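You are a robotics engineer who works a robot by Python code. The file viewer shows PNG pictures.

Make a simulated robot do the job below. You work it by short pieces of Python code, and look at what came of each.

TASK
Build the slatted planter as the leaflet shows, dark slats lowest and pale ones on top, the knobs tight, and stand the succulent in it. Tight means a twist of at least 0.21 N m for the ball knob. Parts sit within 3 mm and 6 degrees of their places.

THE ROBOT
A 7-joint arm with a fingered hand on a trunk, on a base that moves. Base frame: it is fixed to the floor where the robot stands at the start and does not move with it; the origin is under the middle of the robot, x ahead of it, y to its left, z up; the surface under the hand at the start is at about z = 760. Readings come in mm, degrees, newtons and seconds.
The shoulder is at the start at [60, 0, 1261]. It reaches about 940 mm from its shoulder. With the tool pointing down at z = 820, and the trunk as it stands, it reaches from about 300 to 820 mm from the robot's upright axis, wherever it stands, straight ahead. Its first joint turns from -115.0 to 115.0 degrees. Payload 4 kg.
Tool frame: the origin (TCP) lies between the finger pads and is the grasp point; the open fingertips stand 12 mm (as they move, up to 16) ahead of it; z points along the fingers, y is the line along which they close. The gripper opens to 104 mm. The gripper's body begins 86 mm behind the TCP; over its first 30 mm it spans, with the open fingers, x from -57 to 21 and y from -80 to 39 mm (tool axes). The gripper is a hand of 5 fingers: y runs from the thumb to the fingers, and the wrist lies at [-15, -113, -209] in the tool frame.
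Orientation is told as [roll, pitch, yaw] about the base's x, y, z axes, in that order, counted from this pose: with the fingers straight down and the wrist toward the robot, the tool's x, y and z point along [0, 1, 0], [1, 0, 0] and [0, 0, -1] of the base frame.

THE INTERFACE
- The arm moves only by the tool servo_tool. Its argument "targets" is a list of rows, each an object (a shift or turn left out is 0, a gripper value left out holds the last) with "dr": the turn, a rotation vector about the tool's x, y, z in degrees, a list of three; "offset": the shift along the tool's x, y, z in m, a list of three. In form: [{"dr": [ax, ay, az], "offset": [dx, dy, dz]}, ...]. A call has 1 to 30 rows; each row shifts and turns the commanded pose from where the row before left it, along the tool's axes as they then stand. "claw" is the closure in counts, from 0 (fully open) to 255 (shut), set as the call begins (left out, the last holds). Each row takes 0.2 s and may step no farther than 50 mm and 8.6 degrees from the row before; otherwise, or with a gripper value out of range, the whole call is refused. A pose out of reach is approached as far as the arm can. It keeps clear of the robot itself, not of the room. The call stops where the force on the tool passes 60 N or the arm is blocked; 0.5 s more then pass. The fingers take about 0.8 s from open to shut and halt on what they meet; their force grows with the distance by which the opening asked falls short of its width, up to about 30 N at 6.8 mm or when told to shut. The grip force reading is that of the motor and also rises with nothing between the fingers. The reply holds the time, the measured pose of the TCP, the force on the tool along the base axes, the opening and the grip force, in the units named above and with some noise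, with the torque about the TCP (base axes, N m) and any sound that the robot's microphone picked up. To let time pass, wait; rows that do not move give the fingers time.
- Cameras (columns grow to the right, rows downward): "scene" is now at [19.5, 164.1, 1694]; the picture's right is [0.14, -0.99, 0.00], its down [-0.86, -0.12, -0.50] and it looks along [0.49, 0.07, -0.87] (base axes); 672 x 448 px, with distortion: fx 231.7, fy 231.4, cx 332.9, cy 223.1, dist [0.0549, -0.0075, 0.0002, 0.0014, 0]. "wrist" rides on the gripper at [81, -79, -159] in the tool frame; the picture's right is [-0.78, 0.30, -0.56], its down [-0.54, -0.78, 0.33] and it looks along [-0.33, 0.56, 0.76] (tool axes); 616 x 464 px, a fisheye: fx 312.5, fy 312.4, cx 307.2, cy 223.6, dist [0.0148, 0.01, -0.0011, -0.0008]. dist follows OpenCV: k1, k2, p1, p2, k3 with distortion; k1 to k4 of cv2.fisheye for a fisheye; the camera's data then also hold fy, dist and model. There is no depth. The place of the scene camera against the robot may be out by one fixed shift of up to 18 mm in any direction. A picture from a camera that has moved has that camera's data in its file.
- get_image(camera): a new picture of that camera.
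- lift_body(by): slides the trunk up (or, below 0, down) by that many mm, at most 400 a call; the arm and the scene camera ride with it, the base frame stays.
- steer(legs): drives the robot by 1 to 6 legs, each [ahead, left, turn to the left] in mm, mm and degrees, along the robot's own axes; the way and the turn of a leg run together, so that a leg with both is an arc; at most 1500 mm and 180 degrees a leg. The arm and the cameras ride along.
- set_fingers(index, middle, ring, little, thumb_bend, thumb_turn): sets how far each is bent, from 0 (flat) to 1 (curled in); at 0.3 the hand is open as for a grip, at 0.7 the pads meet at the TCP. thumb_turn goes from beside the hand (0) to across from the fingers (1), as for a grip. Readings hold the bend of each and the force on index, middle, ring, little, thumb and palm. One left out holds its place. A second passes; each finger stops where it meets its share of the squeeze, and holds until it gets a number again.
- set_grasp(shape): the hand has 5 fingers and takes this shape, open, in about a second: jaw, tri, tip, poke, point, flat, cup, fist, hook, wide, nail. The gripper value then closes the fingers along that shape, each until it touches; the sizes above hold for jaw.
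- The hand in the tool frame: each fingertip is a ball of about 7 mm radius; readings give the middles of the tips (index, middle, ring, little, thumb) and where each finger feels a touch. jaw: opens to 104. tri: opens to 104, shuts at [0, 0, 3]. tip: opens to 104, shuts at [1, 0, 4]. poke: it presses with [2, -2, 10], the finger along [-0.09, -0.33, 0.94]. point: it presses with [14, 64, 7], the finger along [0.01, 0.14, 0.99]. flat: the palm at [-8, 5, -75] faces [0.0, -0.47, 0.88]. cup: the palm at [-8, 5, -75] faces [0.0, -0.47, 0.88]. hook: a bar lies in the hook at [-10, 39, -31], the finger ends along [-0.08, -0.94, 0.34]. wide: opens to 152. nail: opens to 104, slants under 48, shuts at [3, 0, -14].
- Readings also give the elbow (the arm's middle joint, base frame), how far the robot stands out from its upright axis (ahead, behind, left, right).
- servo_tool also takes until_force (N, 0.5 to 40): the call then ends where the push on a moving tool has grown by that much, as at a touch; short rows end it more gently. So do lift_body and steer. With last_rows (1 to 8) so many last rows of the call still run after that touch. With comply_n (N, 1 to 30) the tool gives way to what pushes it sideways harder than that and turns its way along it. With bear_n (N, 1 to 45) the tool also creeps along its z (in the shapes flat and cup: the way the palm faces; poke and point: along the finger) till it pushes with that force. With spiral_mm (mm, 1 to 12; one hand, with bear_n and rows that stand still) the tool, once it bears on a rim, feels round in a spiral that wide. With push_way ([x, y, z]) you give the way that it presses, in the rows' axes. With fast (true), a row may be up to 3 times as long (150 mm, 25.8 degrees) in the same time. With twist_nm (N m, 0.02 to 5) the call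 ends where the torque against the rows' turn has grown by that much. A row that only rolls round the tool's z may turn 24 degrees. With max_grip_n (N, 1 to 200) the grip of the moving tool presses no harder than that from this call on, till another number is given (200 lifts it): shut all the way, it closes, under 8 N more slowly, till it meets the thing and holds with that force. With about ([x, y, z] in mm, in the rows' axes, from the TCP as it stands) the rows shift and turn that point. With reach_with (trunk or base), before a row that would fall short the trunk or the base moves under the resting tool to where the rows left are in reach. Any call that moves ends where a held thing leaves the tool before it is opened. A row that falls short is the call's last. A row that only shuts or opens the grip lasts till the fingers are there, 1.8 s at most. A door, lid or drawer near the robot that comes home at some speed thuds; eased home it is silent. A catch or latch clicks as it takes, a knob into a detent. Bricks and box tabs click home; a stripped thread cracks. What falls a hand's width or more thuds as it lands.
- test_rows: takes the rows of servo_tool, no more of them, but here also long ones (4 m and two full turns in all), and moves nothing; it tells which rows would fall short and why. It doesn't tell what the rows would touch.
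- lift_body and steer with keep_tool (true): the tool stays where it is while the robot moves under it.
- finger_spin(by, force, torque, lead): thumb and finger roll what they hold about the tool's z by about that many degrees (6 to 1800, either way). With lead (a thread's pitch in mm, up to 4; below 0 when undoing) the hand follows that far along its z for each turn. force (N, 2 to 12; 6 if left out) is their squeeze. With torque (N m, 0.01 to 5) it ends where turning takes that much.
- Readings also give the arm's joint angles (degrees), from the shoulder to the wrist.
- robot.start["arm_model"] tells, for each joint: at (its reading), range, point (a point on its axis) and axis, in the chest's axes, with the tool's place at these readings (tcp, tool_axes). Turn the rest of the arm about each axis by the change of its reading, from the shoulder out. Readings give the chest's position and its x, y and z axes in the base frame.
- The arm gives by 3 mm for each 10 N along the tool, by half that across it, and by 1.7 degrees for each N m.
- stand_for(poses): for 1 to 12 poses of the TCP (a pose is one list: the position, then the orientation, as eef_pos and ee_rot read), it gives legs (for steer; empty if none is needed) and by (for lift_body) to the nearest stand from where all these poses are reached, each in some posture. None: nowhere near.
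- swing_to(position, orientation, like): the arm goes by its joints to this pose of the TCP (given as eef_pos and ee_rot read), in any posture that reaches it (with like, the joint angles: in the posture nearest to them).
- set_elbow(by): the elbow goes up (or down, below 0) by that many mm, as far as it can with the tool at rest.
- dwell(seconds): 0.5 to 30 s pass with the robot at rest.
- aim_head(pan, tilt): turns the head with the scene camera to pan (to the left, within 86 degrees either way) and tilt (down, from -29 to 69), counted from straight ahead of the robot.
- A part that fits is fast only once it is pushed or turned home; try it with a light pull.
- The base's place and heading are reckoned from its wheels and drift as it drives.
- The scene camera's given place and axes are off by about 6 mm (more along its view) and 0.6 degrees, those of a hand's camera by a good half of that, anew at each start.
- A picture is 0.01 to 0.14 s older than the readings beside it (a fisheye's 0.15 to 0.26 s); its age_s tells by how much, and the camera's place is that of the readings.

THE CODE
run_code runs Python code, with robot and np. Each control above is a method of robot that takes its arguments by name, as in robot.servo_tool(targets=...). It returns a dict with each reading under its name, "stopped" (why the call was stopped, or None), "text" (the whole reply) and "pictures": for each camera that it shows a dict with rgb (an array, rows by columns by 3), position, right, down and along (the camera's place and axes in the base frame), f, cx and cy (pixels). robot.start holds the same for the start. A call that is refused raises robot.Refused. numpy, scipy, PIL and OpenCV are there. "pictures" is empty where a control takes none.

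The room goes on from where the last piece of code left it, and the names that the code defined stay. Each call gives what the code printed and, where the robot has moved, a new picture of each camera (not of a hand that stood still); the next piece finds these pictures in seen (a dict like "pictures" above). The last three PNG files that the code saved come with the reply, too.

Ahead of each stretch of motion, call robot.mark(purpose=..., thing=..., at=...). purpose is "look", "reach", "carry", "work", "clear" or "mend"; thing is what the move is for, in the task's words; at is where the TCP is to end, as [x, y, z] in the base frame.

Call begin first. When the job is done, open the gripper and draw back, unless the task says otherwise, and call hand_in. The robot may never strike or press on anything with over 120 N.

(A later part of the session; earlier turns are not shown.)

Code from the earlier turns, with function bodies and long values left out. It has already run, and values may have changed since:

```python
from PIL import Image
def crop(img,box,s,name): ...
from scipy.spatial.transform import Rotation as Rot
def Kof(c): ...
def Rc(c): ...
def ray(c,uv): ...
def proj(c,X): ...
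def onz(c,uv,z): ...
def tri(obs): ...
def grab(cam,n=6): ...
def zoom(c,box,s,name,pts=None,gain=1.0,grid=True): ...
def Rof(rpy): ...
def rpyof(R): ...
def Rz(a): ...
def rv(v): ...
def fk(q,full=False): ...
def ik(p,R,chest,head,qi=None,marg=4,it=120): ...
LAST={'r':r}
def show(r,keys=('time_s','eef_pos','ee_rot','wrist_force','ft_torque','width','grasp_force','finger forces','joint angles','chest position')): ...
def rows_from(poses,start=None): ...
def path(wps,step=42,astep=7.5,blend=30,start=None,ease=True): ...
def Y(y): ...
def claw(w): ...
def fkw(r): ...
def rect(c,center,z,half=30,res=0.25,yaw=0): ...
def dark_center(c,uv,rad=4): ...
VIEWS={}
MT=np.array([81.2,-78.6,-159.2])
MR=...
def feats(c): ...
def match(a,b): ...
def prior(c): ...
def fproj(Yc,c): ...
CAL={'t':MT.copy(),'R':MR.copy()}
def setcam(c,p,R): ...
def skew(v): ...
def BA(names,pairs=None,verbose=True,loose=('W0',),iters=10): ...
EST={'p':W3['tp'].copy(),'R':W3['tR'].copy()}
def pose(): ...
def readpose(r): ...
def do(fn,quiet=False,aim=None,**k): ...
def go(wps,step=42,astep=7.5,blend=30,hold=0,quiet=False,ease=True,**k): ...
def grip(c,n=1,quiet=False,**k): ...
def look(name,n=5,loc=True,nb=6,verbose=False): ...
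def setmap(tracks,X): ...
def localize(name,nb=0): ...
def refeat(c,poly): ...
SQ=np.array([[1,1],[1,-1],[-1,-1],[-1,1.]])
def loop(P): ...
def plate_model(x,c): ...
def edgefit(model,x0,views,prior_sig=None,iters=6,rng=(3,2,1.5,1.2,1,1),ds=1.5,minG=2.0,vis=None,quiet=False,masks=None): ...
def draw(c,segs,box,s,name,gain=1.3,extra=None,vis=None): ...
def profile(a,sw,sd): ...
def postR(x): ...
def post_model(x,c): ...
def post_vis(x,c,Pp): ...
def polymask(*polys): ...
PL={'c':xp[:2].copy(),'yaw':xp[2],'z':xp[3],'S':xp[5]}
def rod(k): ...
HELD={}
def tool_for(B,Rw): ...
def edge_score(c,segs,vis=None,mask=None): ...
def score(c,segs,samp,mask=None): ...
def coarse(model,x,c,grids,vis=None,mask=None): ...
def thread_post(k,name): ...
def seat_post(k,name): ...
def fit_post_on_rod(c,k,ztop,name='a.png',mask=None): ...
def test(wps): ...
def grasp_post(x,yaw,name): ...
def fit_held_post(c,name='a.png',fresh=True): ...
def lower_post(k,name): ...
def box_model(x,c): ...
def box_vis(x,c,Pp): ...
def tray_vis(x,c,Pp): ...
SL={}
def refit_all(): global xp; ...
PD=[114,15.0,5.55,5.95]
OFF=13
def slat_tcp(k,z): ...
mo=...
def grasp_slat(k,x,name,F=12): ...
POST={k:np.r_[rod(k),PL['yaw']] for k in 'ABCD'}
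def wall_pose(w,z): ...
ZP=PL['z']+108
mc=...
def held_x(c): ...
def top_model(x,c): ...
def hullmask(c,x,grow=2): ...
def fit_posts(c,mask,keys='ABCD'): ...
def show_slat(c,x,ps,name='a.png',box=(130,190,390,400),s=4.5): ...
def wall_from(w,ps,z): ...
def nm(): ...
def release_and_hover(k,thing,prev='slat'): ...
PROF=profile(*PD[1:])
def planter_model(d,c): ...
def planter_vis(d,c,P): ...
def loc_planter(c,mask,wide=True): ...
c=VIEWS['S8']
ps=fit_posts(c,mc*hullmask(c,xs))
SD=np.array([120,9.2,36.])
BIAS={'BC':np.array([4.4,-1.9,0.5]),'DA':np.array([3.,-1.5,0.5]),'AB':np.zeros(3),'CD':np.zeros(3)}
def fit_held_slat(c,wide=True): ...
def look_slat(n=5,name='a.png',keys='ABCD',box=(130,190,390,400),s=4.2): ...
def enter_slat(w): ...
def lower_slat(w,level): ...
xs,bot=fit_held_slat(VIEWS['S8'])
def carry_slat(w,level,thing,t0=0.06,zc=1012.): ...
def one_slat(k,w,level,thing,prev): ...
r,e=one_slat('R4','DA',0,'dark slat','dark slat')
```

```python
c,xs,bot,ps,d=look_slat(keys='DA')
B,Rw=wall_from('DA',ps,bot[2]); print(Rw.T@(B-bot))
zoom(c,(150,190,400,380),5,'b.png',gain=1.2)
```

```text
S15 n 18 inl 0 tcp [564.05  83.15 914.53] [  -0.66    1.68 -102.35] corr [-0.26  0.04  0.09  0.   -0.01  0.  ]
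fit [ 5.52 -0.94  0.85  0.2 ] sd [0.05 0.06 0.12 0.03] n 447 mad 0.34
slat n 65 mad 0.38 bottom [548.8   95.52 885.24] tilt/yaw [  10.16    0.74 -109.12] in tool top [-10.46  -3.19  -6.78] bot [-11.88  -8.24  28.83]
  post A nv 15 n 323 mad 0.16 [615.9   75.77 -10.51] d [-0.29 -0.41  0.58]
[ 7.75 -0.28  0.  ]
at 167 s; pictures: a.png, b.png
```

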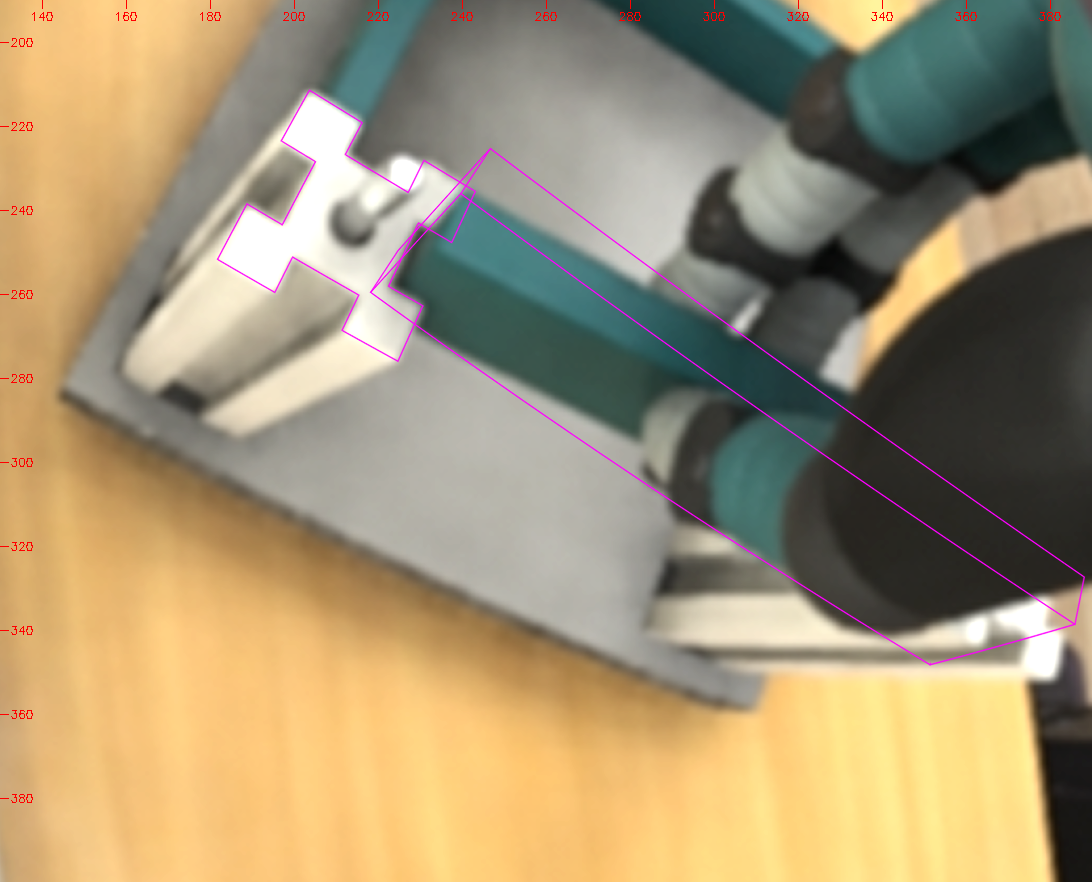

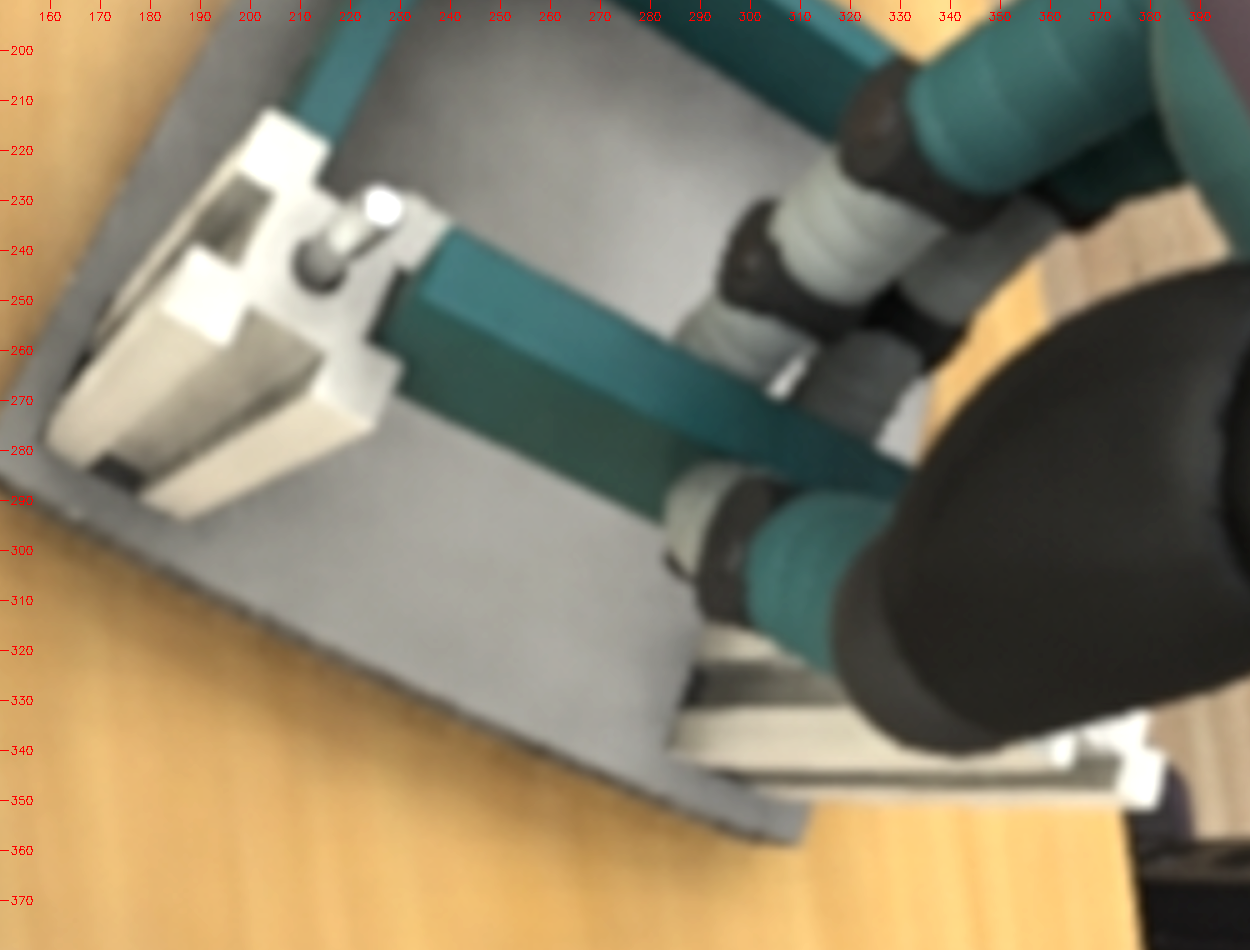

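```python
HELD['top']=np.array([-12.42,-1.65,-6.45]); HELD['R']=VIEWS['S14']['tR'].T@(rv([0.14,0.25,0])@Rz(-100.34))
def fit_held_slat(c,wide=True,pitch=False,zsig=0.35):
    p,R=c['tp'],c['tR']; x0=held_x(c); Rb=postR(x0); dz0=0 if pitch else (HELD['top']+HELD['R']@[0,OFF,0])[2]-HELD['z0']
    def tox(d):
        Rw=Rb@rv([d[4],0,0])@rv([0,d[3],0])@Rz(d[5]); yaw=np.degrees(np.arctan2(Rw[1,0],Rw[0,0])); tl=np.degrees(Rot.from_matrix(Rw@Rz(yaw).T).as_rotvec())
        piv=np.array([0,OFF,-12.]); t=x0[:3]+Rb@(piv+d[:3]+[0,0,dz0])-Rw@piv
        return np.array([*t,tl[0],tl[1],yaw,*SD])
    mod=lambda d,c:box_model(tox(d),c); vis=lambda d,c,P:box_vis(tox(d),c,P)
    d=np.zeros(6)
    if pitch: d=coarse(mod,d,c,[(0,[-1,0,1]),(1,np.arange(-3,3.1,1.5)),(4,np.arange(-12,12.1,1.5)),(5,np.arange(-3,3.1,1))],vis,mc)
    elif wide: d=coarse(mod,d,c,[(0,np.arange(-2,2.1,1)),(1,[-1.5,0,1.5]),(3,np.arange(-9,9.1,3)),(5,np.arange(-8,8.1,1.33))],vis,mc)
    d=edgefit(mod,d,[c],prior_sig=[3,3,1.0 if pitch else zsig,9,5 if pitch else 1.0,9],vis=vis,masks=[mc],iters=7,rng=(3,3,2,1.5,1.2,1,1),minG=1.2,quiet=not pitch); x=tox(d)
    Rw=postR(x); bot=x[:3]-SD[2]*Rw[:,2]
    HELD.update(top=R.T@(x[:3]-p),R=R.T@Rw,b=R.T@(bot-p),n=len(LAST['e'])); print('slat n',HELD['n'],'mad',np.median(np.abs(LAST['e'])).round(2),'bottom',bot,'tilt/yaw',x[3:6],'in tool top',HELD['top'],'bot',HELD['b'])
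    if pitch: HELD['z0']=(HELD['top']+HELD['R']@[0,OFF,0])[2]
    return x,bot
xs,bot=fit_held_slat(c,pitch=True); Rw=postR(xs)
Bw,Rww=wall_from('DA',ps,ZP)
for s in (-1,1): print('end',s,Rww.T@(bot+s*60*Rw[:,1]-Bw))
show_slat(c,xs,ps,name='b.png')
robot.mark(purpose="mend",thing="dark slat",at=(pose()[0]+[0,0,17]).round(1).tolist())
p,R=pose(); r=go([(p+[0,0,18],R)],step=10,hold=1)
c=look(nm(),n=6); d=loc_planter(c,mc*hullmask(c,held_x(c))); xs,bot=fit_held_slat(c,pitch=True); ps=fit_posts(c,mc*hullmask(c,xs)); show_slat(c,xs,ps)
```

```text
fit [-1.31  1.75  2.62 -0.73 -7.4  -0.85] sd [0.35 0.2  0.8  0.18 0.32 0.2 ] n 162 mad 0.26
slat n 162 mad 0.26 bottom [545.86  89.64 888.83] tilt/yaw [   0.86    7.7  -101.08] in tool top [ -9.11  -3.54 -10.62] bot [-13.52  -1.97  25.08]
end -1 [ -2.57 -61.04   1.57]
end 1 [ -0.33  57.86 -14.55]
stopped: None | time_s 167.8 | eef_pos [563.9, 84.7, 932.0] | ee_rot [-0.6, 1.6, -102.4] | wrist_force [0.7, 0.5, -0.6] | ft_torque [0.01, -0.03, 0.0] | width 4.7 | grasp_force 12.5 | finger forces [6.4, 4.4, 0.0, 0.1, 10.9, 0.0] | joint angles [-6.7, 81.0, -53.3, 69.2, 24.0, 54.3, 91.5] | chest position [-45.3, 193.3, 1264.7]
   + ['touch: [[8.2, 2.5, 3.6], [-9.5, 4.0, 3.9], -, -, [0.4, -7.3, 3.2]]', "joints allow a turn about the tool's z of: [90.0, -270.0]"]
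S16 n 35 inl 0 tcp [560.75  84.23 931.41] [  -0.7     1.54 -102.38] corr [-2.54  0.08 -0.91  0.   -0.05  0.02]
fit [ 3.27 -0.6  -0.47  0.19] sd [0.05 0.06 0.12 0.03] n 469 mad 0.24
fit [-1.05  2.93  1.79 -0.2   5.03  1.17] sd [0.32 0.09 0.77 0.18 0.29 0.16] n 164 mad 0.16
slat n 164 mad 0.16 bottom [549.95  90.05 907.07] tilt/yaw [ -0.42   2.87 -99.82] in tool top [ -7.14  -4.44 -10.95] bot [-8.4  -2.82 24.99]
  post A nv 15 n 298 mad 0.16 [616.03  75.91 -10.23] d [-0.16 -0.28  0.86]
  post B nv 20 n 355 mad 0.23 [591.7  -61.42 -10.11] d [ 0.55  0.26 -0.38]
  post D nv 6 n 198 mad 0.21 [478.42 100.68  -9.49] d [-0.33  0.16  1.25]
at 168 s; pictures: scene, wrist, b.png, a.png
```

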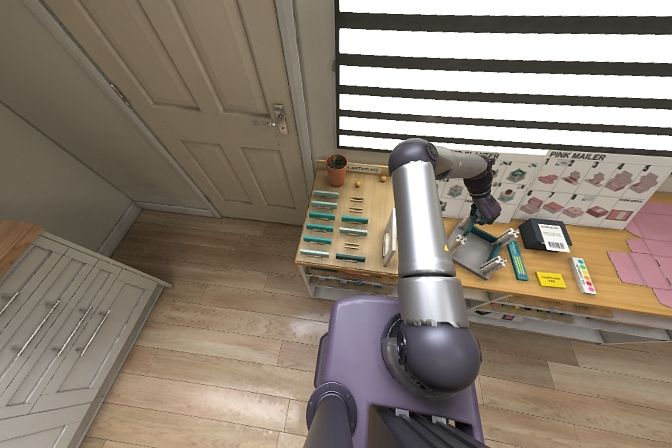

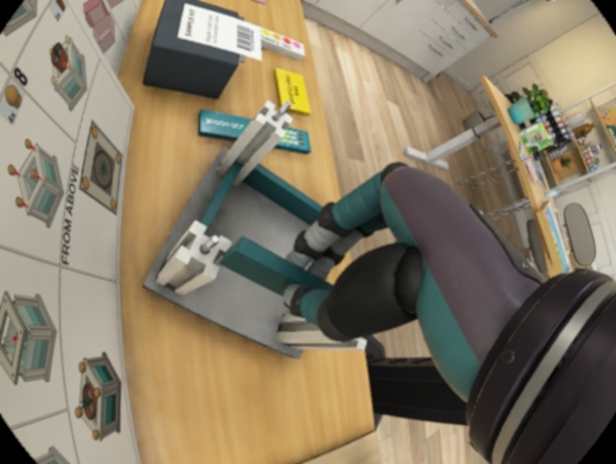

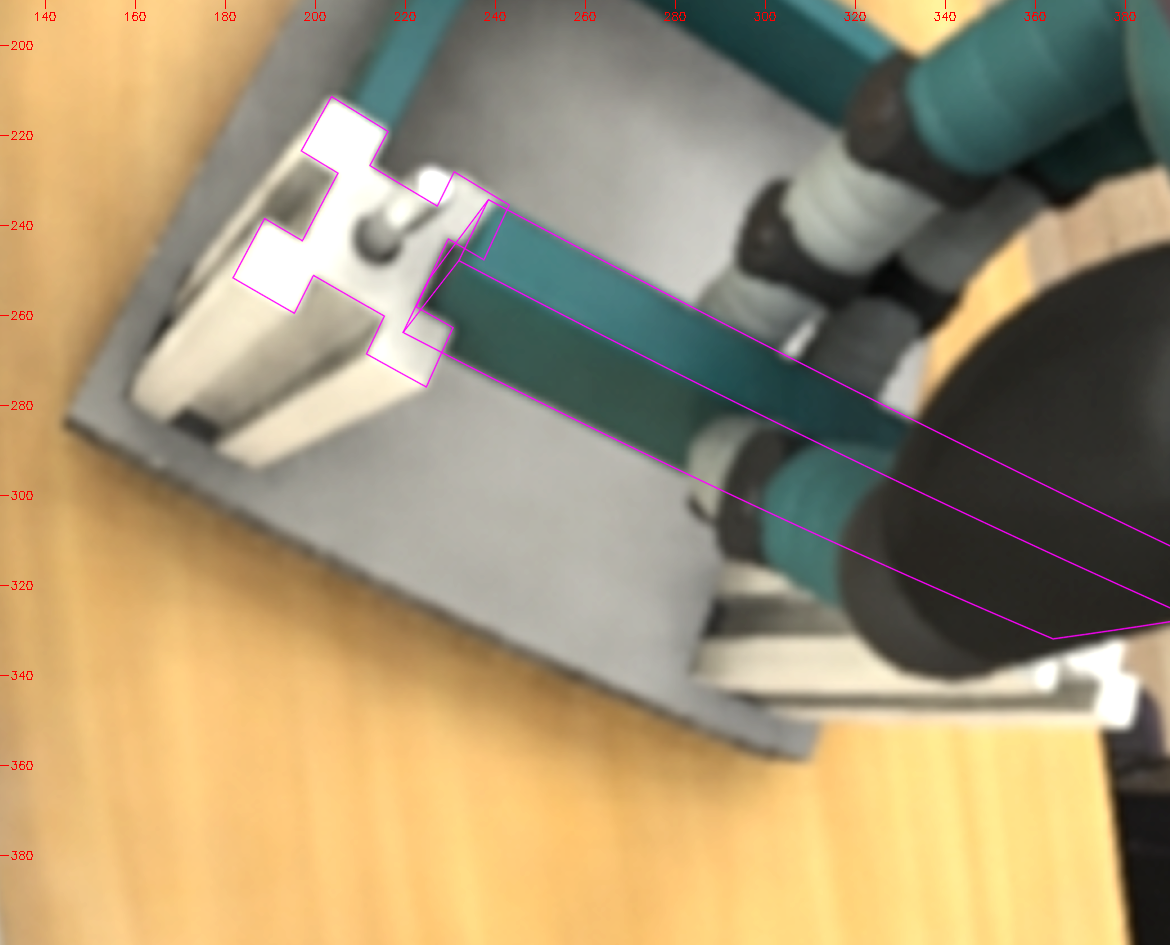

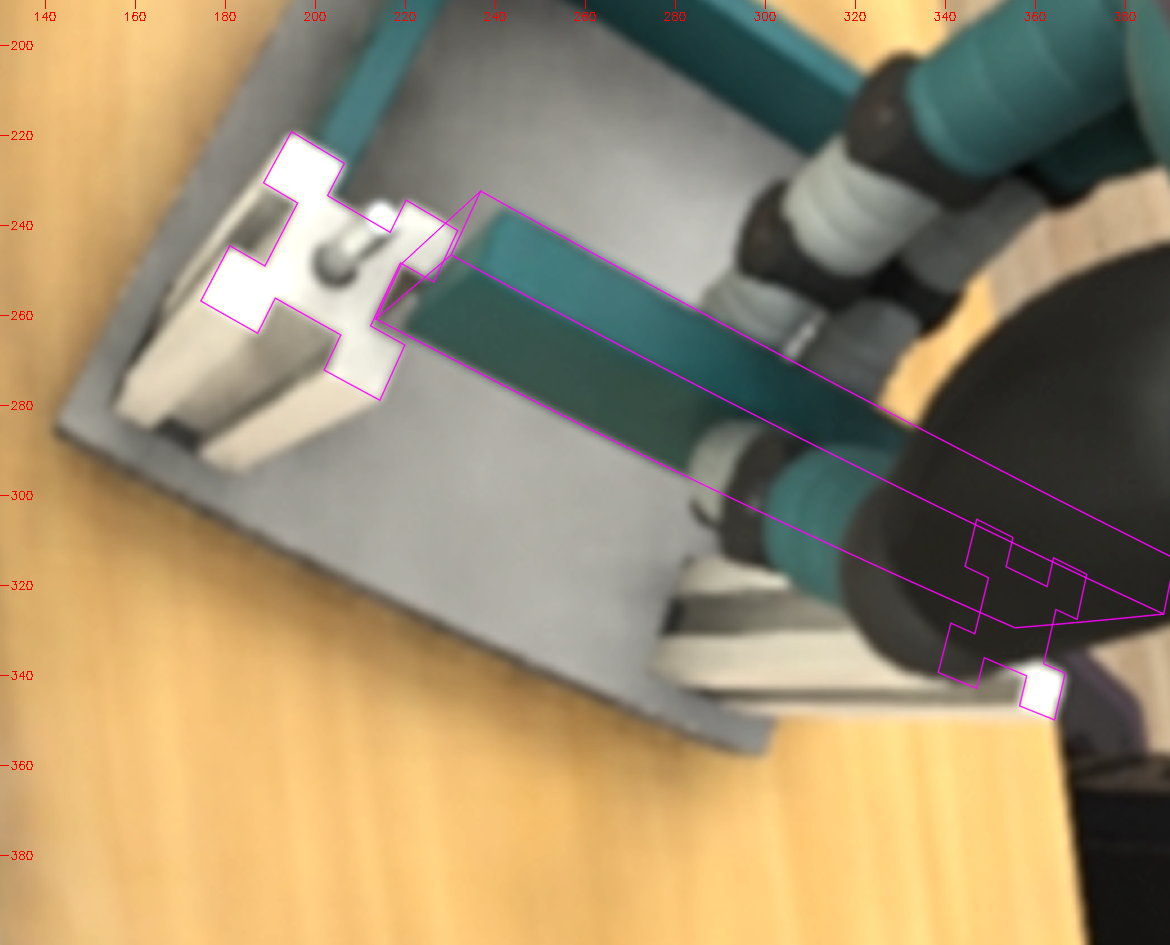

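```python
def chroma(c):
    f=c['rgb'].astype(float); ch=np.clip(((f[...,1]+f[...,2])/2-f[...,0])/(f.mean(2)+25)*150+10,0,120)
    c2={k:v for k,v in c.items() if k!='gm'}; c2['rgb']=np.dstack([ch]*3); return c2
def fit_held_slat(c,wide=True,pitch=False,zsig=0.35,verbose=False):
    p,R=c['tp'],c['tR']; x0=held_x(c); Rb=postR(x0); dz0=(HELD['top']+HELD['R']@[0,OFF,0])[2]-HELD['z0']
    def tox(d):
        Rw=Rb@rv([d[4],0,0])@rv([0,d[3],0])@Rz(d[5]); yaw=np.degrees(np.arctan2(Rw[1,0],Rw[0,0])); tl=np.degrees(Rot.from_matrix(Rw@Rz(yaw).T).as_rotvec())
        piv=np.array([0,OFF,-12.]); t=x0[:3]+Rb@(piv+d[:3]+[0,0,dz0])-Rw@piv
        return np.array([*t,tl[0],tl[1],yaw,*SD])
    mod=lambda d,c:box_model(tox(d),c); vis=lambda d,c,P:box_vis(tox(d),c,P)
    d=np.zeros(6); c2=chroma(c); sg=[3,3,1.0 if pitch else zsig,9,5 if pitch else 1.0,9]
    if pitch: d=coarse(mod,d,c2,[(0,[-1,0,1]),(1,np.arange(-3,3.1,1)),(4,np.arange(-12,12.1,1.5)),(5,np.arange(-3,3.1,1))],vis,mc)
    elif wide: d=coarse(mod,d,c2,[(0,np.arange(-2,2.1,1)),(1,[-1.5,0,1.5]),(3,np.arange(-9,9.1,3)),(5,np.arange(-8,8.1,1.33))],vis,mc)
    d1=edgefit(mod,d,[c2],prior_sig=sg,vis=vis,masks=[mc],iters=4,rng=(3,2.5,2,1.5),minG=2,quiet=not verbose)
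    d1[2]=0 if not pitch else d1[2]
    d=edgefit(mod,d1,[c],prior_sig=sg,vis=vis,masks=[mc],iters=4,rng=(1.5,1.2,1,1),minG=1.2,quiet=not verbose); x=tox(d)
    Rw=postR(x); bot=x[:3]-SD[2]*Rw[:,2]
    HELD.update(top=R.T@(x[:3]-p),R=R.T@Rw,b=R.T@(bot-p),n=len(LAST['e'])); print('slat n',HELD['n'],'mad',np.median(np.abs(LAST['e'])).round(2),'bottom',bot,'tilt/yaw',x[3:6],'in tool top',HELD['top'],'bot',HELD['b'])
    if pitch: HELD['z0']=(HELD['top']+HELD['R']@[0,OFF,0])[2]
    return x,bot
for k,pt in (('S14',False),('S15',True),('S16',True)):
    cc=VIEWS[k]; HELD['top']=np.array([-12.42,-1.65,-6.45]); HELD['z0']=-6.45; HELD['R']=VIEWS['S14']['tR'].T@(rv([0.14,0.25,0])@Rz(-100.34))
    xs,bot=fit_held_slat(cc,pitch=pt,verbose=True); Rw=postR(xs); Bw,Rww=wall_pose('DA',ZP)
    for s in (-1,1): print(k,'end',s,Rww.T@(bot+s*60*Rw[:,1]-Bw))
show_slat(cc,xs,{},box=(190,210,340,310),s=8)
Image.fromarray(np.vstack([zoom(VIEWS[k],(190,215,350,305),6,None,gain=1.2) for k in ('S14','S16')])).save('b.png')
```

```text
fit [-0.24  0.1   0.18 -2.01 -1.91 -0.77] sd [0.16 0.12 0.34 0.16 0.28 0.2 ] n 167 mad 0.32
fit [-0.08  0.07  0.26 -0.05 -1.03 -0.36] sd [0.17 0.11 0.34 0.15 0.43 0.23] n 157 mad 0.22
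slat n 157 mad 0.22 bottom [546.97  89.36 900.67] tilt/yaw [   0.27    1.27 -100.7 ] in tool top [-12.14  -1.85  -6.87] bot [-12.58  -0.85  29.11]
S14 end -1 [ -1.6  -60.65   6.71]
S14 end 1 [-0.21 59.31  3.99]
fit [-0.97  0.22  1.67 -2.14 -9.41 -2.17] sd [0.38 0.21 0.88 0.22 0.36 0.23] n 155 mad 0.32
fit [-1.86  1.23  4.12 -0.86 -8.13 -1.18] sd [0.34 0.2  0.79 0.18 0.63 0.31] n 161 mad 0.25
slat n 161 mad 0.25 bottom [545.19  90.34 890.48] tilt/yaw [   0.85    8.44 -101.37] in tool top [ -9.48  -4.23 -12.17] bot [-14.34  -2.56  23.46]
S15 end -1 [ -3.01 -61.92   3.96]
S15 end 1 [ -0.12  56.74 -13.65]
fit [-1.45  0.37  1.72 -2.25 -4.63 -0.6 ] sd [0.36 0.2  0.83 0.2  0.27 0.18] n 173 mad 0.23
fit [-2.17  1.06  3.85 -0.85 -3.69 -0.08] sd [0.34 0.18 0.79 0.18 0.32 0.18] n 169 mad 0.16
slat n 169 mad 0.16 bottom [545.65  90.83 907.21] tilt/yaw [  -0.04    4.14 -100.37] in tool top [-10.68  -4.21 -11.  ] bot [-12.77  -2.65  24.91]
S16 end -1 [ -2.5  -62.07  16.14]
S16 end 1 [-1.75 57.62  7.63]
at 168 s; pictures: a.png, b.png
```

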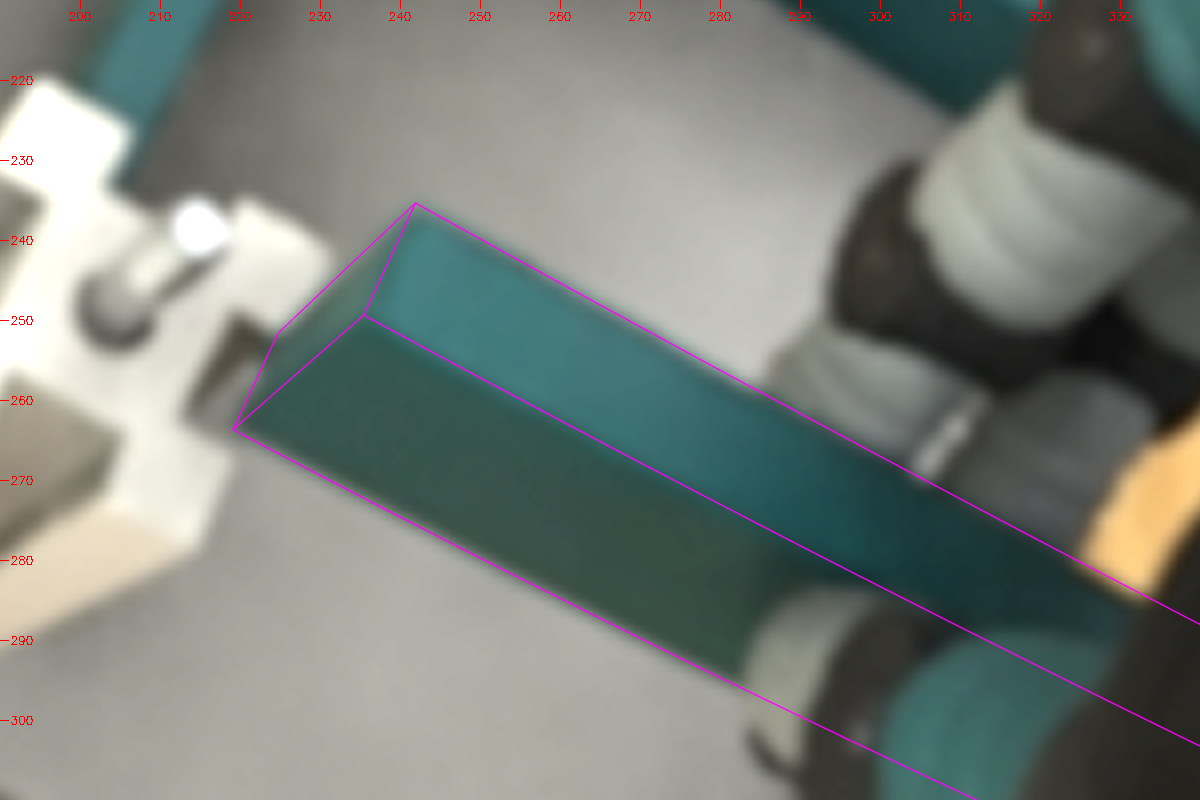

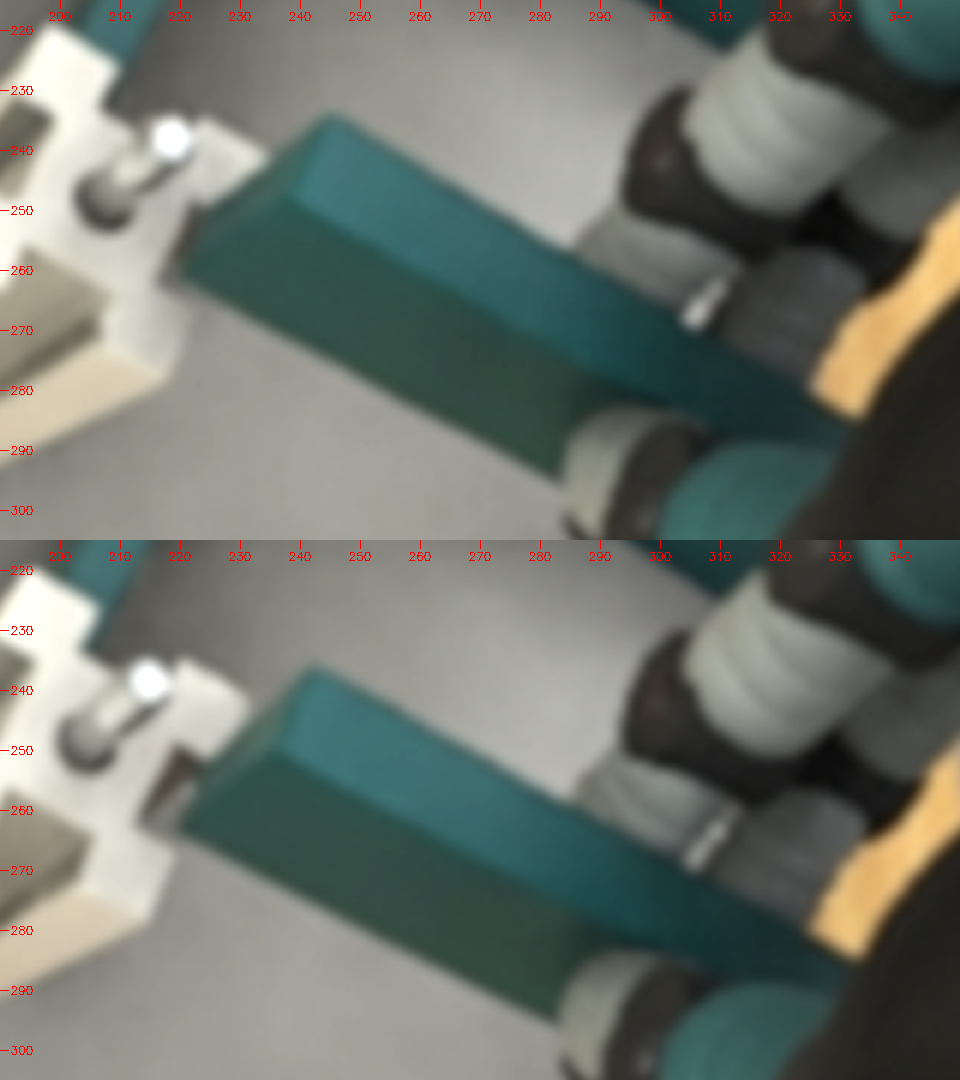

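```python
for k,s in (('S2','R1'),('S7','R0'),('S12','R4'),('S1','R1'),('S6','R0'),('S11','R4')):
    cc=VIEWS[k]; x=coarse(box_model,SL[s],cc,[(0,np.arange(-3,3.1,1)),(1,np.arange(-3,3.1,1))],tray_vis,mo)
    x=edgefit(box_model,x,[cc],prior_sig=[9,9,.05,.3,.1,2,.1,2,2],vis=tray_vis,masks=[mo],minG=1.2,quiet=True); print(k,x,cc['tp'][2],cc['r']['eef_pos'][2],fkw(cc['r'])[0][2].round(1),(cc['pos0']-cc['R0']@MR.T@MT)[2].round(1))
for k,top,y in (('S3',[-10.9,0,-7.2],-9.3),('S4',[-10.9,0,-7.2],-9.6),('S8',[-12.2,-1.2,-7.6],-99.5),('S9',[-12.2,-1.2,-7.6],-100.4),('S13',[-12.3,-1.6,-6.8],-97.6),('S14',[-12.3,-1.6,-6.8],-100.3)):
    cc=VIEWS[k]; x=np.array([*(cc['tp']+cc['tR']@top),0,0,y,*SD])
    x=edgefit(box_model,x,[cc],prior_sig=[9,9,.05,3,3,2,.1,2,2],vis=box_vis,masks=[mc],minG=1.2,quiet=True); Rt=cc['tR'].T@postR(x)
    print(k,cc['tR'].T@(x[:3]-cc['tp']),np.degrees(Rot.from_matrix(Rt@Y(0)).as_rotvec()),x[7:],np.median(np.abs(LAST['e'])).round(2),cc['r'].get('touch'))
```

```text
S2 [499.29 529.97 807.5    0.07  -0.    18.57 120.     9.26  35.29] 800.3572114036458 800.0 800.9 799.5
S7 [557.64 549.79 807.5    0.16  -0.    18.66 120.     9.24  35.4 ] 799.9338880058453 799.1 799.8 800.1
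S12 [322.9  470.27 807.5    0.19  -0.    18.74 120.     9.34  35.28] 801.3416038080271 802.2 801.8 801.6
S1 [499.47 529.38 807.5    0.07   0.    18.73 120.     9.05  35.99] 837.9983113776054 839.1 838.7 838.4
S6 [558.35 548.81 807.5    0.05  -0.    18.7  120.     9.08  35.88] 837.699150624921 837.2 838.7 838.4
S11 [322.54 470.72 807.5    0.21  -0.    18.63 120.     9.27  35.49] 837.6230185829755 837.0 837.9 837.1
S3 [-11.44  -0.41  -7.2 ] [-0.27 -0.95 -0.61] [ 9.38 37.38] 0.13 [[7.2, 4.6, 4.5], [-9.1, 4.5, 4.2], None, None, [0.5, -4.6, 3.1]]
S4 [-11.35  -0.46  -7.21] [-0.58  0.65 -1.36] [ 9.3  37.75] 0.13 [[8.3, 4.5, 3.8], [-8.9, 4.7, 3.9], None, None, [-0.5, -4.8, 3.1]]
S8 [-12.38  -1.46  -7.6 ] [-1.98 -0.6  -0.04] [ 9.6  36.18] 0.1 [[8.4, 4.6, 3.9], [-9.6, 5.0, 4.2], None, None, [0.4, -5.0, 3.3]]
S9 [-12.51  -1.43  -7.6 ] [-2.15 -1.19  0.22] [ 9.58 36.62] 0.11 [[9.0, 4.1, 4.6], [-9.2, 5.1, 4.3], None, None, [-0.3, -4.8, 2.9]]
S13 [-12.37  -2.05  -6.8 ] [-2.82  0.44 -2.14] [ 9.53 37.21] 0.13 [[7.8, 4.1, 4.9], [-9.1, 4.3, 3.7], None, None, [0.0, -6.8, 2.0]]
S14 [-12.44  -2.04  -6.79] [-1.87 -0.11 -1.89] [ 9.7  35.44] 0.12 [[8.0, 4.4, 4.9], [-9.3, 3.8, 3.7], None, None, [0.2, -6.0, 1.7]]
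at 168 s; pictures: none, as the robot has not moved
```

```python
SD=np.array([120.4,9.5,36.])
def fit_held_slat(c,wide=True,pitch=False,verbose=False):
    """deviation from the anchor pose HELD['t0'],HELD['R0'] (tool frame)"""
    p,R=c['tp'],c['tR']; t0=p+R@HELD['t0']; Rb=R@HELD['R0']
    def tox(d):
        Rw=Rb@rv([d[4],0,0])@rv([0,d[3],0])@Rz(d[5]); yaw=np.degrees(np.arctan2(Rw[1,0],Rw[0,0])); tl=np.degrees(Rot.from_matrix(Rw@Rz(yaw).T).as_rotvec())
        piv=np.array([0,OFF,-11.]); t=t0+Rb@(piv+d[:3])-Rw@piv
        return np.array([*t,tl[0],tl[1],yaw,*SD])
    mod=lambda d,c:box_model(tox(d),c); vis=lambda d,c,P:box_vis(tox(d),c,P)
    d=HELD.get('d',np.zeros(6)).copy(); d[2]=0; c2=chroma(c); sg=[3,3,0.25,9,5 if pitch else 0.25,9]
    if pitch: d[4]=0; d=coarse(mod,d,c2,[(0,[-1,0,1]),(1,np.arange(-3,3.1,1)),(4,np.arange(-12,12.1,1.5)),(5,np.arange(-3,3.1,1))],vis,mc)
    elif wide: d[4]=0; d=coarse(mod,d,c2,[(0,np.arange(-2,2.1,1)),(1,[-1.5,0,1.5]),(3,np.arange(-9,9.1,3)),(5,np.arange(-8,8.1,1.33))],vis,mc)
    d1=edgefit(mod,d,[c2],prior_sig=sg,vis=vis,masks=[mc],iters=4,rng=(3,2.5,2,1.5),minG=2,quiet=not verbose)
    d1[2]=0
    if not pitch: d1[4]=0
    d=edgefit(mod,d1,[c],prior_sig=sg,vis=vis,masks=[mc],iters=4,rng=(1.5,1.2,1,1),minG=1.2,quiet=not verbose); x=tox(d)
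    Rw=postR(x); bot=x[:3]-SD[2]*Rw[:,2]
    HELD.update(top=R.T@(x[:3]-p),R=R.T@Rw,b=R.T@(bot-p),n=len(LAST['e']),d=d); print('slat n',HELD['n'],'mad',np.median(np.abs(LAST['e'])).round(2),'dev',d,'bottom',bot,'tilt/yaw',x[3:6])
    return x,bot
def anchor(): HELD.update(t0=HELD['top'].copy(),R0=HELD['R'].copy(),d=np.zeros(6))
HELD.update(top=np.array([-12.44,-2.0,-7.0]),R=VIEWS['S14']['tR'].T@(rv([0.14,0.25,0])@Rz(-100.34))); anchor()
c=VIEWS['S16']; xs,bot=fit_held_slat(c,pitch=True,verbose=True); anchor()
def look_slat(n=5,name='a.png',keys='ABCD',box=(130,190,390,400),s=4.2,pitch=False,wide=True):
    c=look(nm(),n=n,loc=abs(rpyof(pose()[1])[2]+10)<30); d=loc_planter(c,mc*hullmask(c,held_x(c))); xs,bot=fit_held_slat(c,pitch=pitch,wide=wide); ps=fit_posts(c,mc*hullmask(c,xs),keys)
    if name: show_slat(c,xs,ps,name=name,box=box,s=s)
    return c,xs,bot,ps,d
def ends(w,xs,bot,ps):
    Bw,Rww=wall_from(w,ps,ZP); Rw=postR(xs); E=np.array([Rww.T@(bot+s*SD[0]/2*Rw[:,1]-Bw)-[0,s*SD[0]/2,0] for s in (1,-1)]); print('  ends seen/hidden (across, along, up)',E[0],E[1]); return E
EST['p'],EST['R']=c['tp'].copy(),c['tR'].copy()
robot.mark(purpose="mend",thing="dark slat",at=tool_for(*wall_pose('DA',PL['z']))[0].round(1).tolist())
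r=go([tool_for(*wall_pose('DA',ZP+4))],step=15,hold=1)
c,xs,bot,ps,d=look_slat(n=8,keys='DA',pitch=True); E=ends('DA',xs,bot,ps)
```

```text
fit [-0.72  0.02  0.07 -2.45 -4.64 -0.61] sd [0.12 0.1  0.25 0.13 0.26 0.18] n 173 mad 0.19
fit [-0.54  0.24  0.1  -0.57 -3.64 -0.09] sd [0.12 0.1  0.24 0.12 0.31 0.17] n 173 mad 0.14
slat n 173 mad 0.14 dev [-0.54  0.24  0.1  -0.57 -3.64 -0.09] bottom [544.57  89.83 904.07] tilt/yaw [   0.22    4.04 -100.41]
stopped: None | time_s 168.6 | eef_pos [563.9, 83.6, 928.2] | ee_rot [3.3, 2.1, -101.6] | wrist_force [0.3, -0.8, -0.3] | ft_torque [-0.04, -0.01, -0.01] | width 5.3 | grasp_force 11.6 | finger forces [6.1, 4.8, 0.0, 0.0, 11.1, 0.0] | joint angles [-8.1, 80.4, -53.1, 73.0, 25.3, 48.4, 92.3] | chest position [-45.4, 193.3, 1264.7]
   + ['touch: [[9.4, 2.9, 4.3], [-9.1, 4.5, 3.9], -, -, [0.4, -6.6, 3.1]]', "joints allow a turn about the tool's z of: [90.0, -110.0]"]
fit [ 5.87 -1.19 -0.1   0.15] sd [0.05 0.05 0.11 0.03] n 447 mad 0.27
slat n 169 mad 0.15 dev [ 0.1   0.08  0.05 -0.18  2.81  1.72] bottom [548.47  88.19 899.91] tilt/yaw [ -0.74  -2.77 -98.14]
  post D nv 7 n 226 mad 0.19 [478.59 100.61 -10.73] d [-0.15  0.09  0.01]
  post A nv 15 n 295 mad 0.17 [615.8   75.95 -10.93] d [-0.39 -0.23  0.16]
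  ends seen/hidden (across, along, up) [-2.13  1.16  7.58] [1.87 1.37 1.6 ]
at 169 s; pictures: scene, wrist, a.png
```

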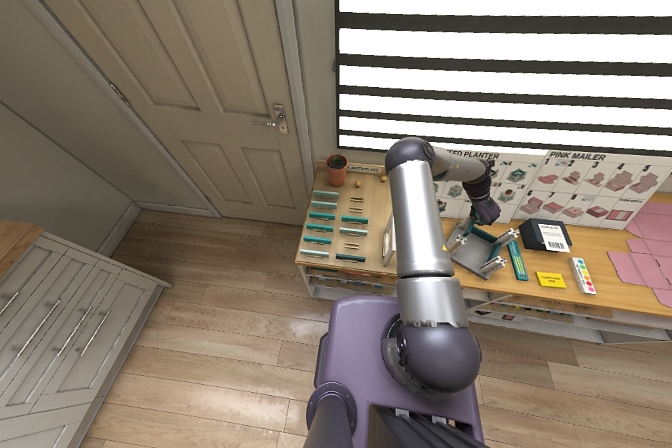

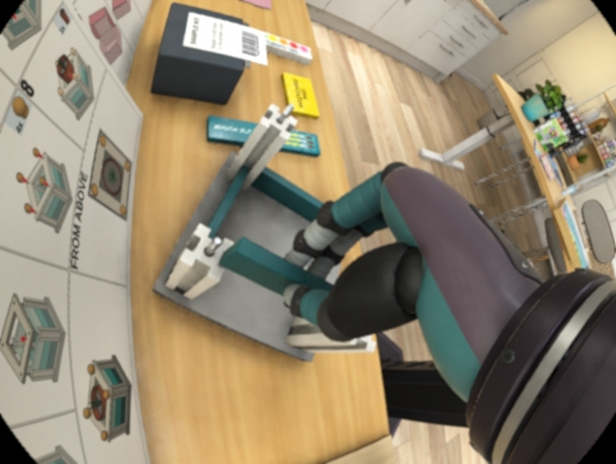

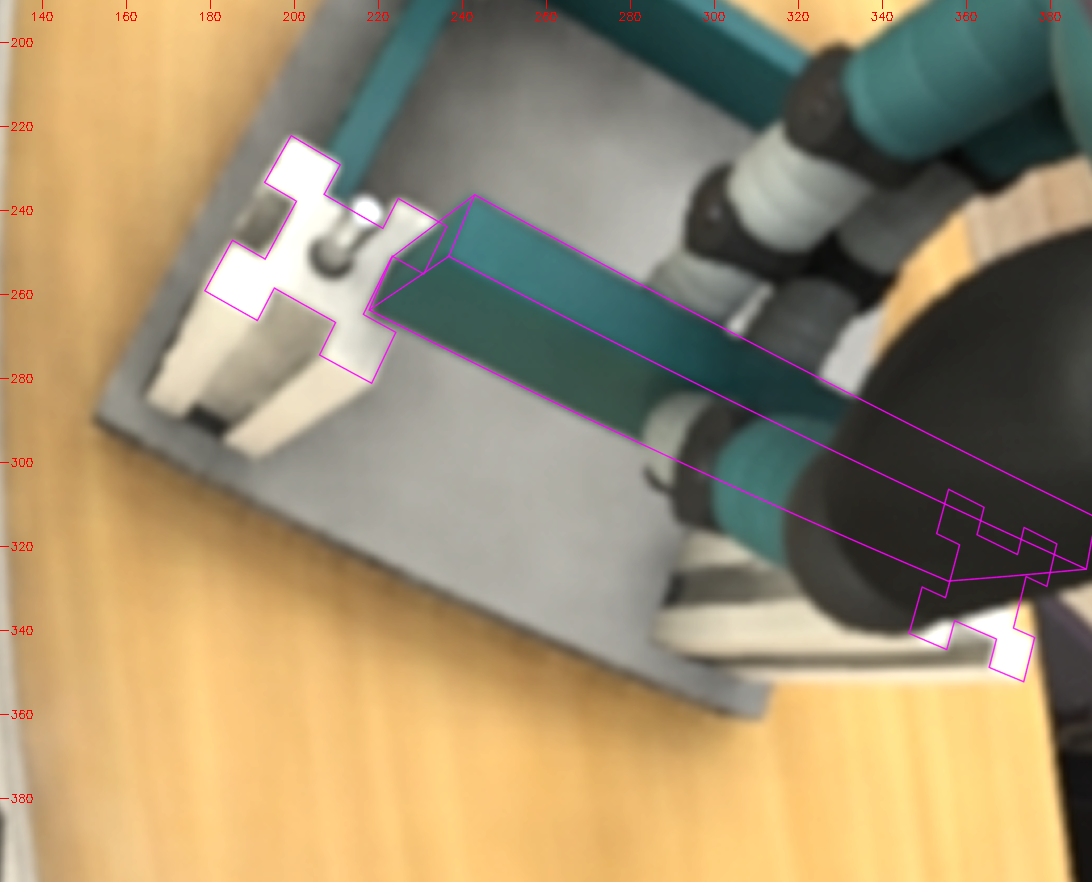

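```python
ks=('S14','S16','S17')
Image.fromarray(np.vstack([np.hstack([zoom(VIEWS[k],(205,225,275,275),8.5,None,gain=1.2),zoom(chroma(VIEWS[k]),(205,225,275,275),8.5,None,gain=2)]) for k in ks])).save('a.png')
c=VIEWS['S17']; HELD['d']=np.zeros(6); xs,bot=fit_held_slat(c,wide=False,verbose=True); E=ends('DA',xs,bot,ps)
```

```text
fit [-0.08  0.07  0.05 -2.04  0.04  0.68] sd [0.12 0.09 0.25 0.13 0.18 0.16] n 171 mad 0.22
fit [ 0.09  0.13  0.09 -0.11  0.18  0.67] sd [0.12 0.11 0.25 0.13 0.23 0.16] n 157 mad 0.17
slat n 157 mad 0.17 dev [ 0.09  0.13  0.09 -0.11  0.18  0.67] bottom [547.41  88.66 900.52] tilt/yaw [ -0.22  -0.19 -99.17]
  ends seen/hidden (across, along, up) [-1.31  0.14  5.43] [0.5  0.15 4.97]
at 169 s; pictures: a.png
```

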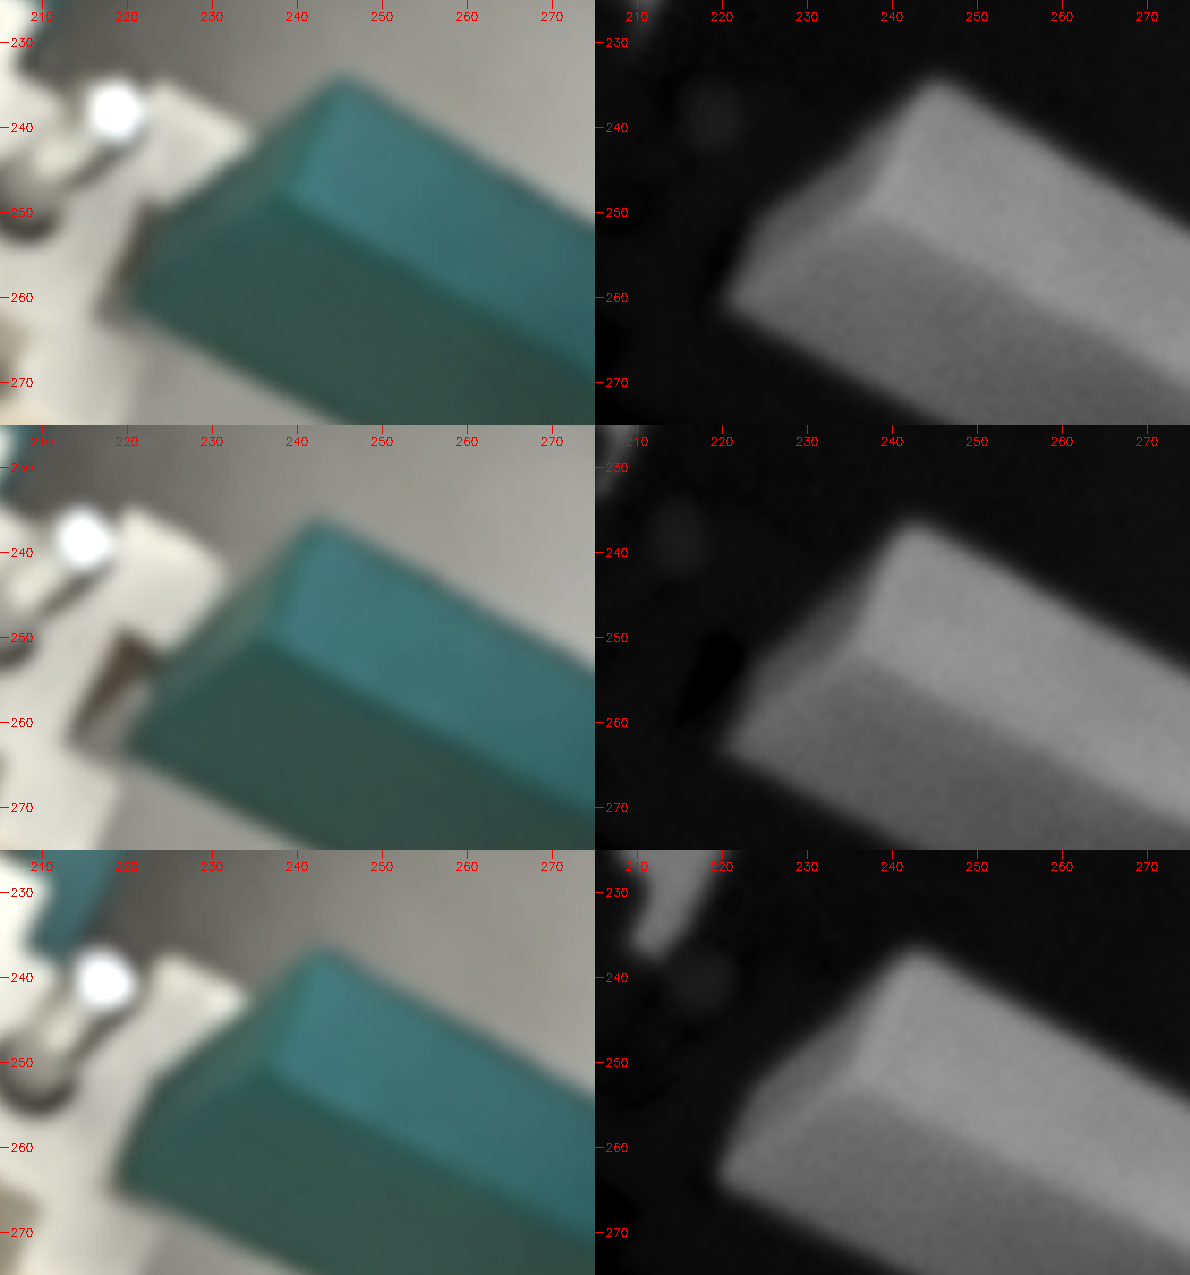

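```python
def chroma2(c):
    f=(c['rgb'].astype(float)/255)**2.2; ch=((f[...,1]*0.6+f[...,2]*0.4)-f[...,0]); ch=np.clip(ch,0,None)
    f=c['rgb'].astype(float); ch=(f[...,1]*0.6+f[...,2]*0.4)-f[...,0]
    c2={k:v for k,v in c.items() if k!='gm'}; c2['rgb']=np.dstack([ch*2+60]*3); return c2
t14=np.array([-12.44,-2.0,-7.0]); R14=VIEWS['S14']['tR'].T@(rv([0.14,0.25,0])@Rz(-100.34))
def free_fit(c,t0,R0,d0,img,sg=(3,3,.25,9,5,9)):
    p,R=c['tp'],c['tR']; t0=p+R@t0; Rb=R@R0
    def tox(d):
        Rw=Rb@rv([d[4],0,0])@rv([0,d[3],0])@Rz(d[5]); yaw=np.degrees(np.arctan2(Rw[1,0],Rw[0,0])); tl=np.degrees(Rot.from_matrix(Rw@Rz(yaw).T).as_rotvec())
        piv=np.array([0,OFF,-11.]); return np.array([*(t0+Rb@(piv+d[:3])-Rw@piv),tl[0],tl[1],yaw,*SD])
    d=edgefit(lambda d,c:box_model(tox(d),c),d0,[img],prior_sig=sg,vis=lambda d,c,P:box_vis(tox(d),c,P),masks=[mc],iters=6,rng=(2,2,1.5,1.5,1.2,1.2),minG=1.5)
    return d,tox(d)
for k,d0 in (('S13',[0,0,0,0,0,0]),('S14',[0,0,0,0,0,0]),('S16',[-.5,.2,0,-.5,-3.5,0]),('S17',[-.5,.2,0,-.5,-2.5,.7])):
    print(k); d,x=free_fit(VIEWS[k],t14,R14,d0,chroma2(VIEWS[k])); d,x=free_fit(VIEWS[k],t14,R14,d0,chroma(VIEWS[k])); d,x=free_fit(VIEWS[k],t14,R14,d0,VIEWS[k])
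```

```text
S13
fit [-0.25  0.08  0.06 -1.59 -2.06 -1.07] sd [0.12 0.09 0.24 0.13 0.25 0.16] n 165 mad 0.16
fit [-0.15 -0.05  0.06 -2.54 -2.39 -0.97] sd [0.12 0.1  0.25 0.13 0.27 0.19] n 161 mad 0.21
fit [ 0.    0.07  0.03 -0.69  0.44  0.1 ] sd [0.13 0.09 0.24 0.13 0.29 0.17] n 177 mad 0.14
S14
fit [-0.22  0.    0.06 -1.56 -1.86 -0.87] sd [0.12 0.09 0.24 0.13 0.26 0.17] n 168 mad 0.18
fit [-0.18  0.13  0.08 -2.49 -2.13 -0.91] sd [0.12 0.1  0.25 0.14 0.27 0.19] n 155 mad 0.19
fit [-0.   -0.16  0.07 -0.55 -0.65 -0.34] sd [0.13 0.1  0.25 0.13 0.42 0.22] n 165 mad 0.14
S16
fit [-0.75  0.23  0.04 -1.51 -4.01 -0.38] sd [0.12 0.09 0.24 0.12 0.25 0.16] n 170 mad 0.17
fit [-0.7  -0.01  0.06 -2.4  -4.8  -0.68] sd [0.12 0.09 0.25 0.13 0.26 0.17] n 164 mad 0.17
fit [-0.54  0.28  0.1  -0.57 -3.72 -0.12] sd [0.12 0.1  0.24 0.12 0.31 0.17] n 174 mad 0.14
S17
fit [-0.61  0.25  0.04 -1.73 -3.13  0.7 ] sd [0.12 0.1  0.24 0.13 0.29 0.17] n 166 mad 0.19
fit [-0.58  0.3   0.05 -2.59 -3.5   0.66] sd [0.12 0.1  0.25 0.13 0.27 0.18] n 167 mad 0.21
fit [-0.4   0.28  0.05 -0.74 -0.63  1.76] sd [0.12 0.09 0.25 0.13 0.3  0.18] n 166 mad 0.14
at 169 s; pictures: none, as the robot has not moved
```

```python
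c=VIEWS['S17']; d,x=free_fit(c,t14,R14,[-.45,.25,0,-.7,-1.1,1.55],c,sg=(3,3,.25,9,.05,9))
HELD.update(top=c['tR'].T@(x[:3]-c['tp']),R=c['tR'].T@postR(x)); anchor(); xs,bot=fit_held_slat(c,wide=False); E=ends('DA',xs,bot,ps)
EST['p'],EST['R']=c['tp'].copy(),c['tR'].copy()
r=go([tool_for(*wall_from('DA',ps,ZP+2.5))],step=15,hold=1,quiet=True)
c,xs,bot,ps,d=look_slat(n=8,keys='DA',wide=False); E=ends('DA',xs,bot,ps)
```

```text
fit [-0.4   0.31  0.06 -0.73 -1.09  1.58] sd [0.12 0.09 0.25 0.13 0.05 0.13] n 170 mad 0.16
slat n 163 mad 0.15 dev [-0.03 -0.01  0.06 -0.02  0.14  0.06] bottom [548.38  88.2  899.9 ] tilt/yaw [ -0.71  -2.64 -98.18]
  ends seen/hidden (across, along, up) [-2.09  1.08  7.44] [1.83 1.28 1.73]
fit [ 5.63 -1.1   0.16  0.05] sd [0.05 0.05 0.12 0.03] n 456 mad 0.22
slat n 169 mad 0.13 dev [-0.02  0.07  0.06 -0.16  0.23  0.21] bottom [547.83  87.21 897.01] tilt/yaw [  0.01  -0.37 -99.75]
  post D nv 6 n 208 mad 0.21 [478.67 100.48  -8.56] d [-0.07 -0.04  2.19]
  post A nv 17 n 272 mad 0.14 [616.1   75.69 -10.3 ] d [-0.1  -0.5   0.78]
  ends seen/hidden (across, along, up) [0.48 0.59 2.08] [1.1  0.59 1.31]
at 169 s; pictures: scene, wrist, a.png
```

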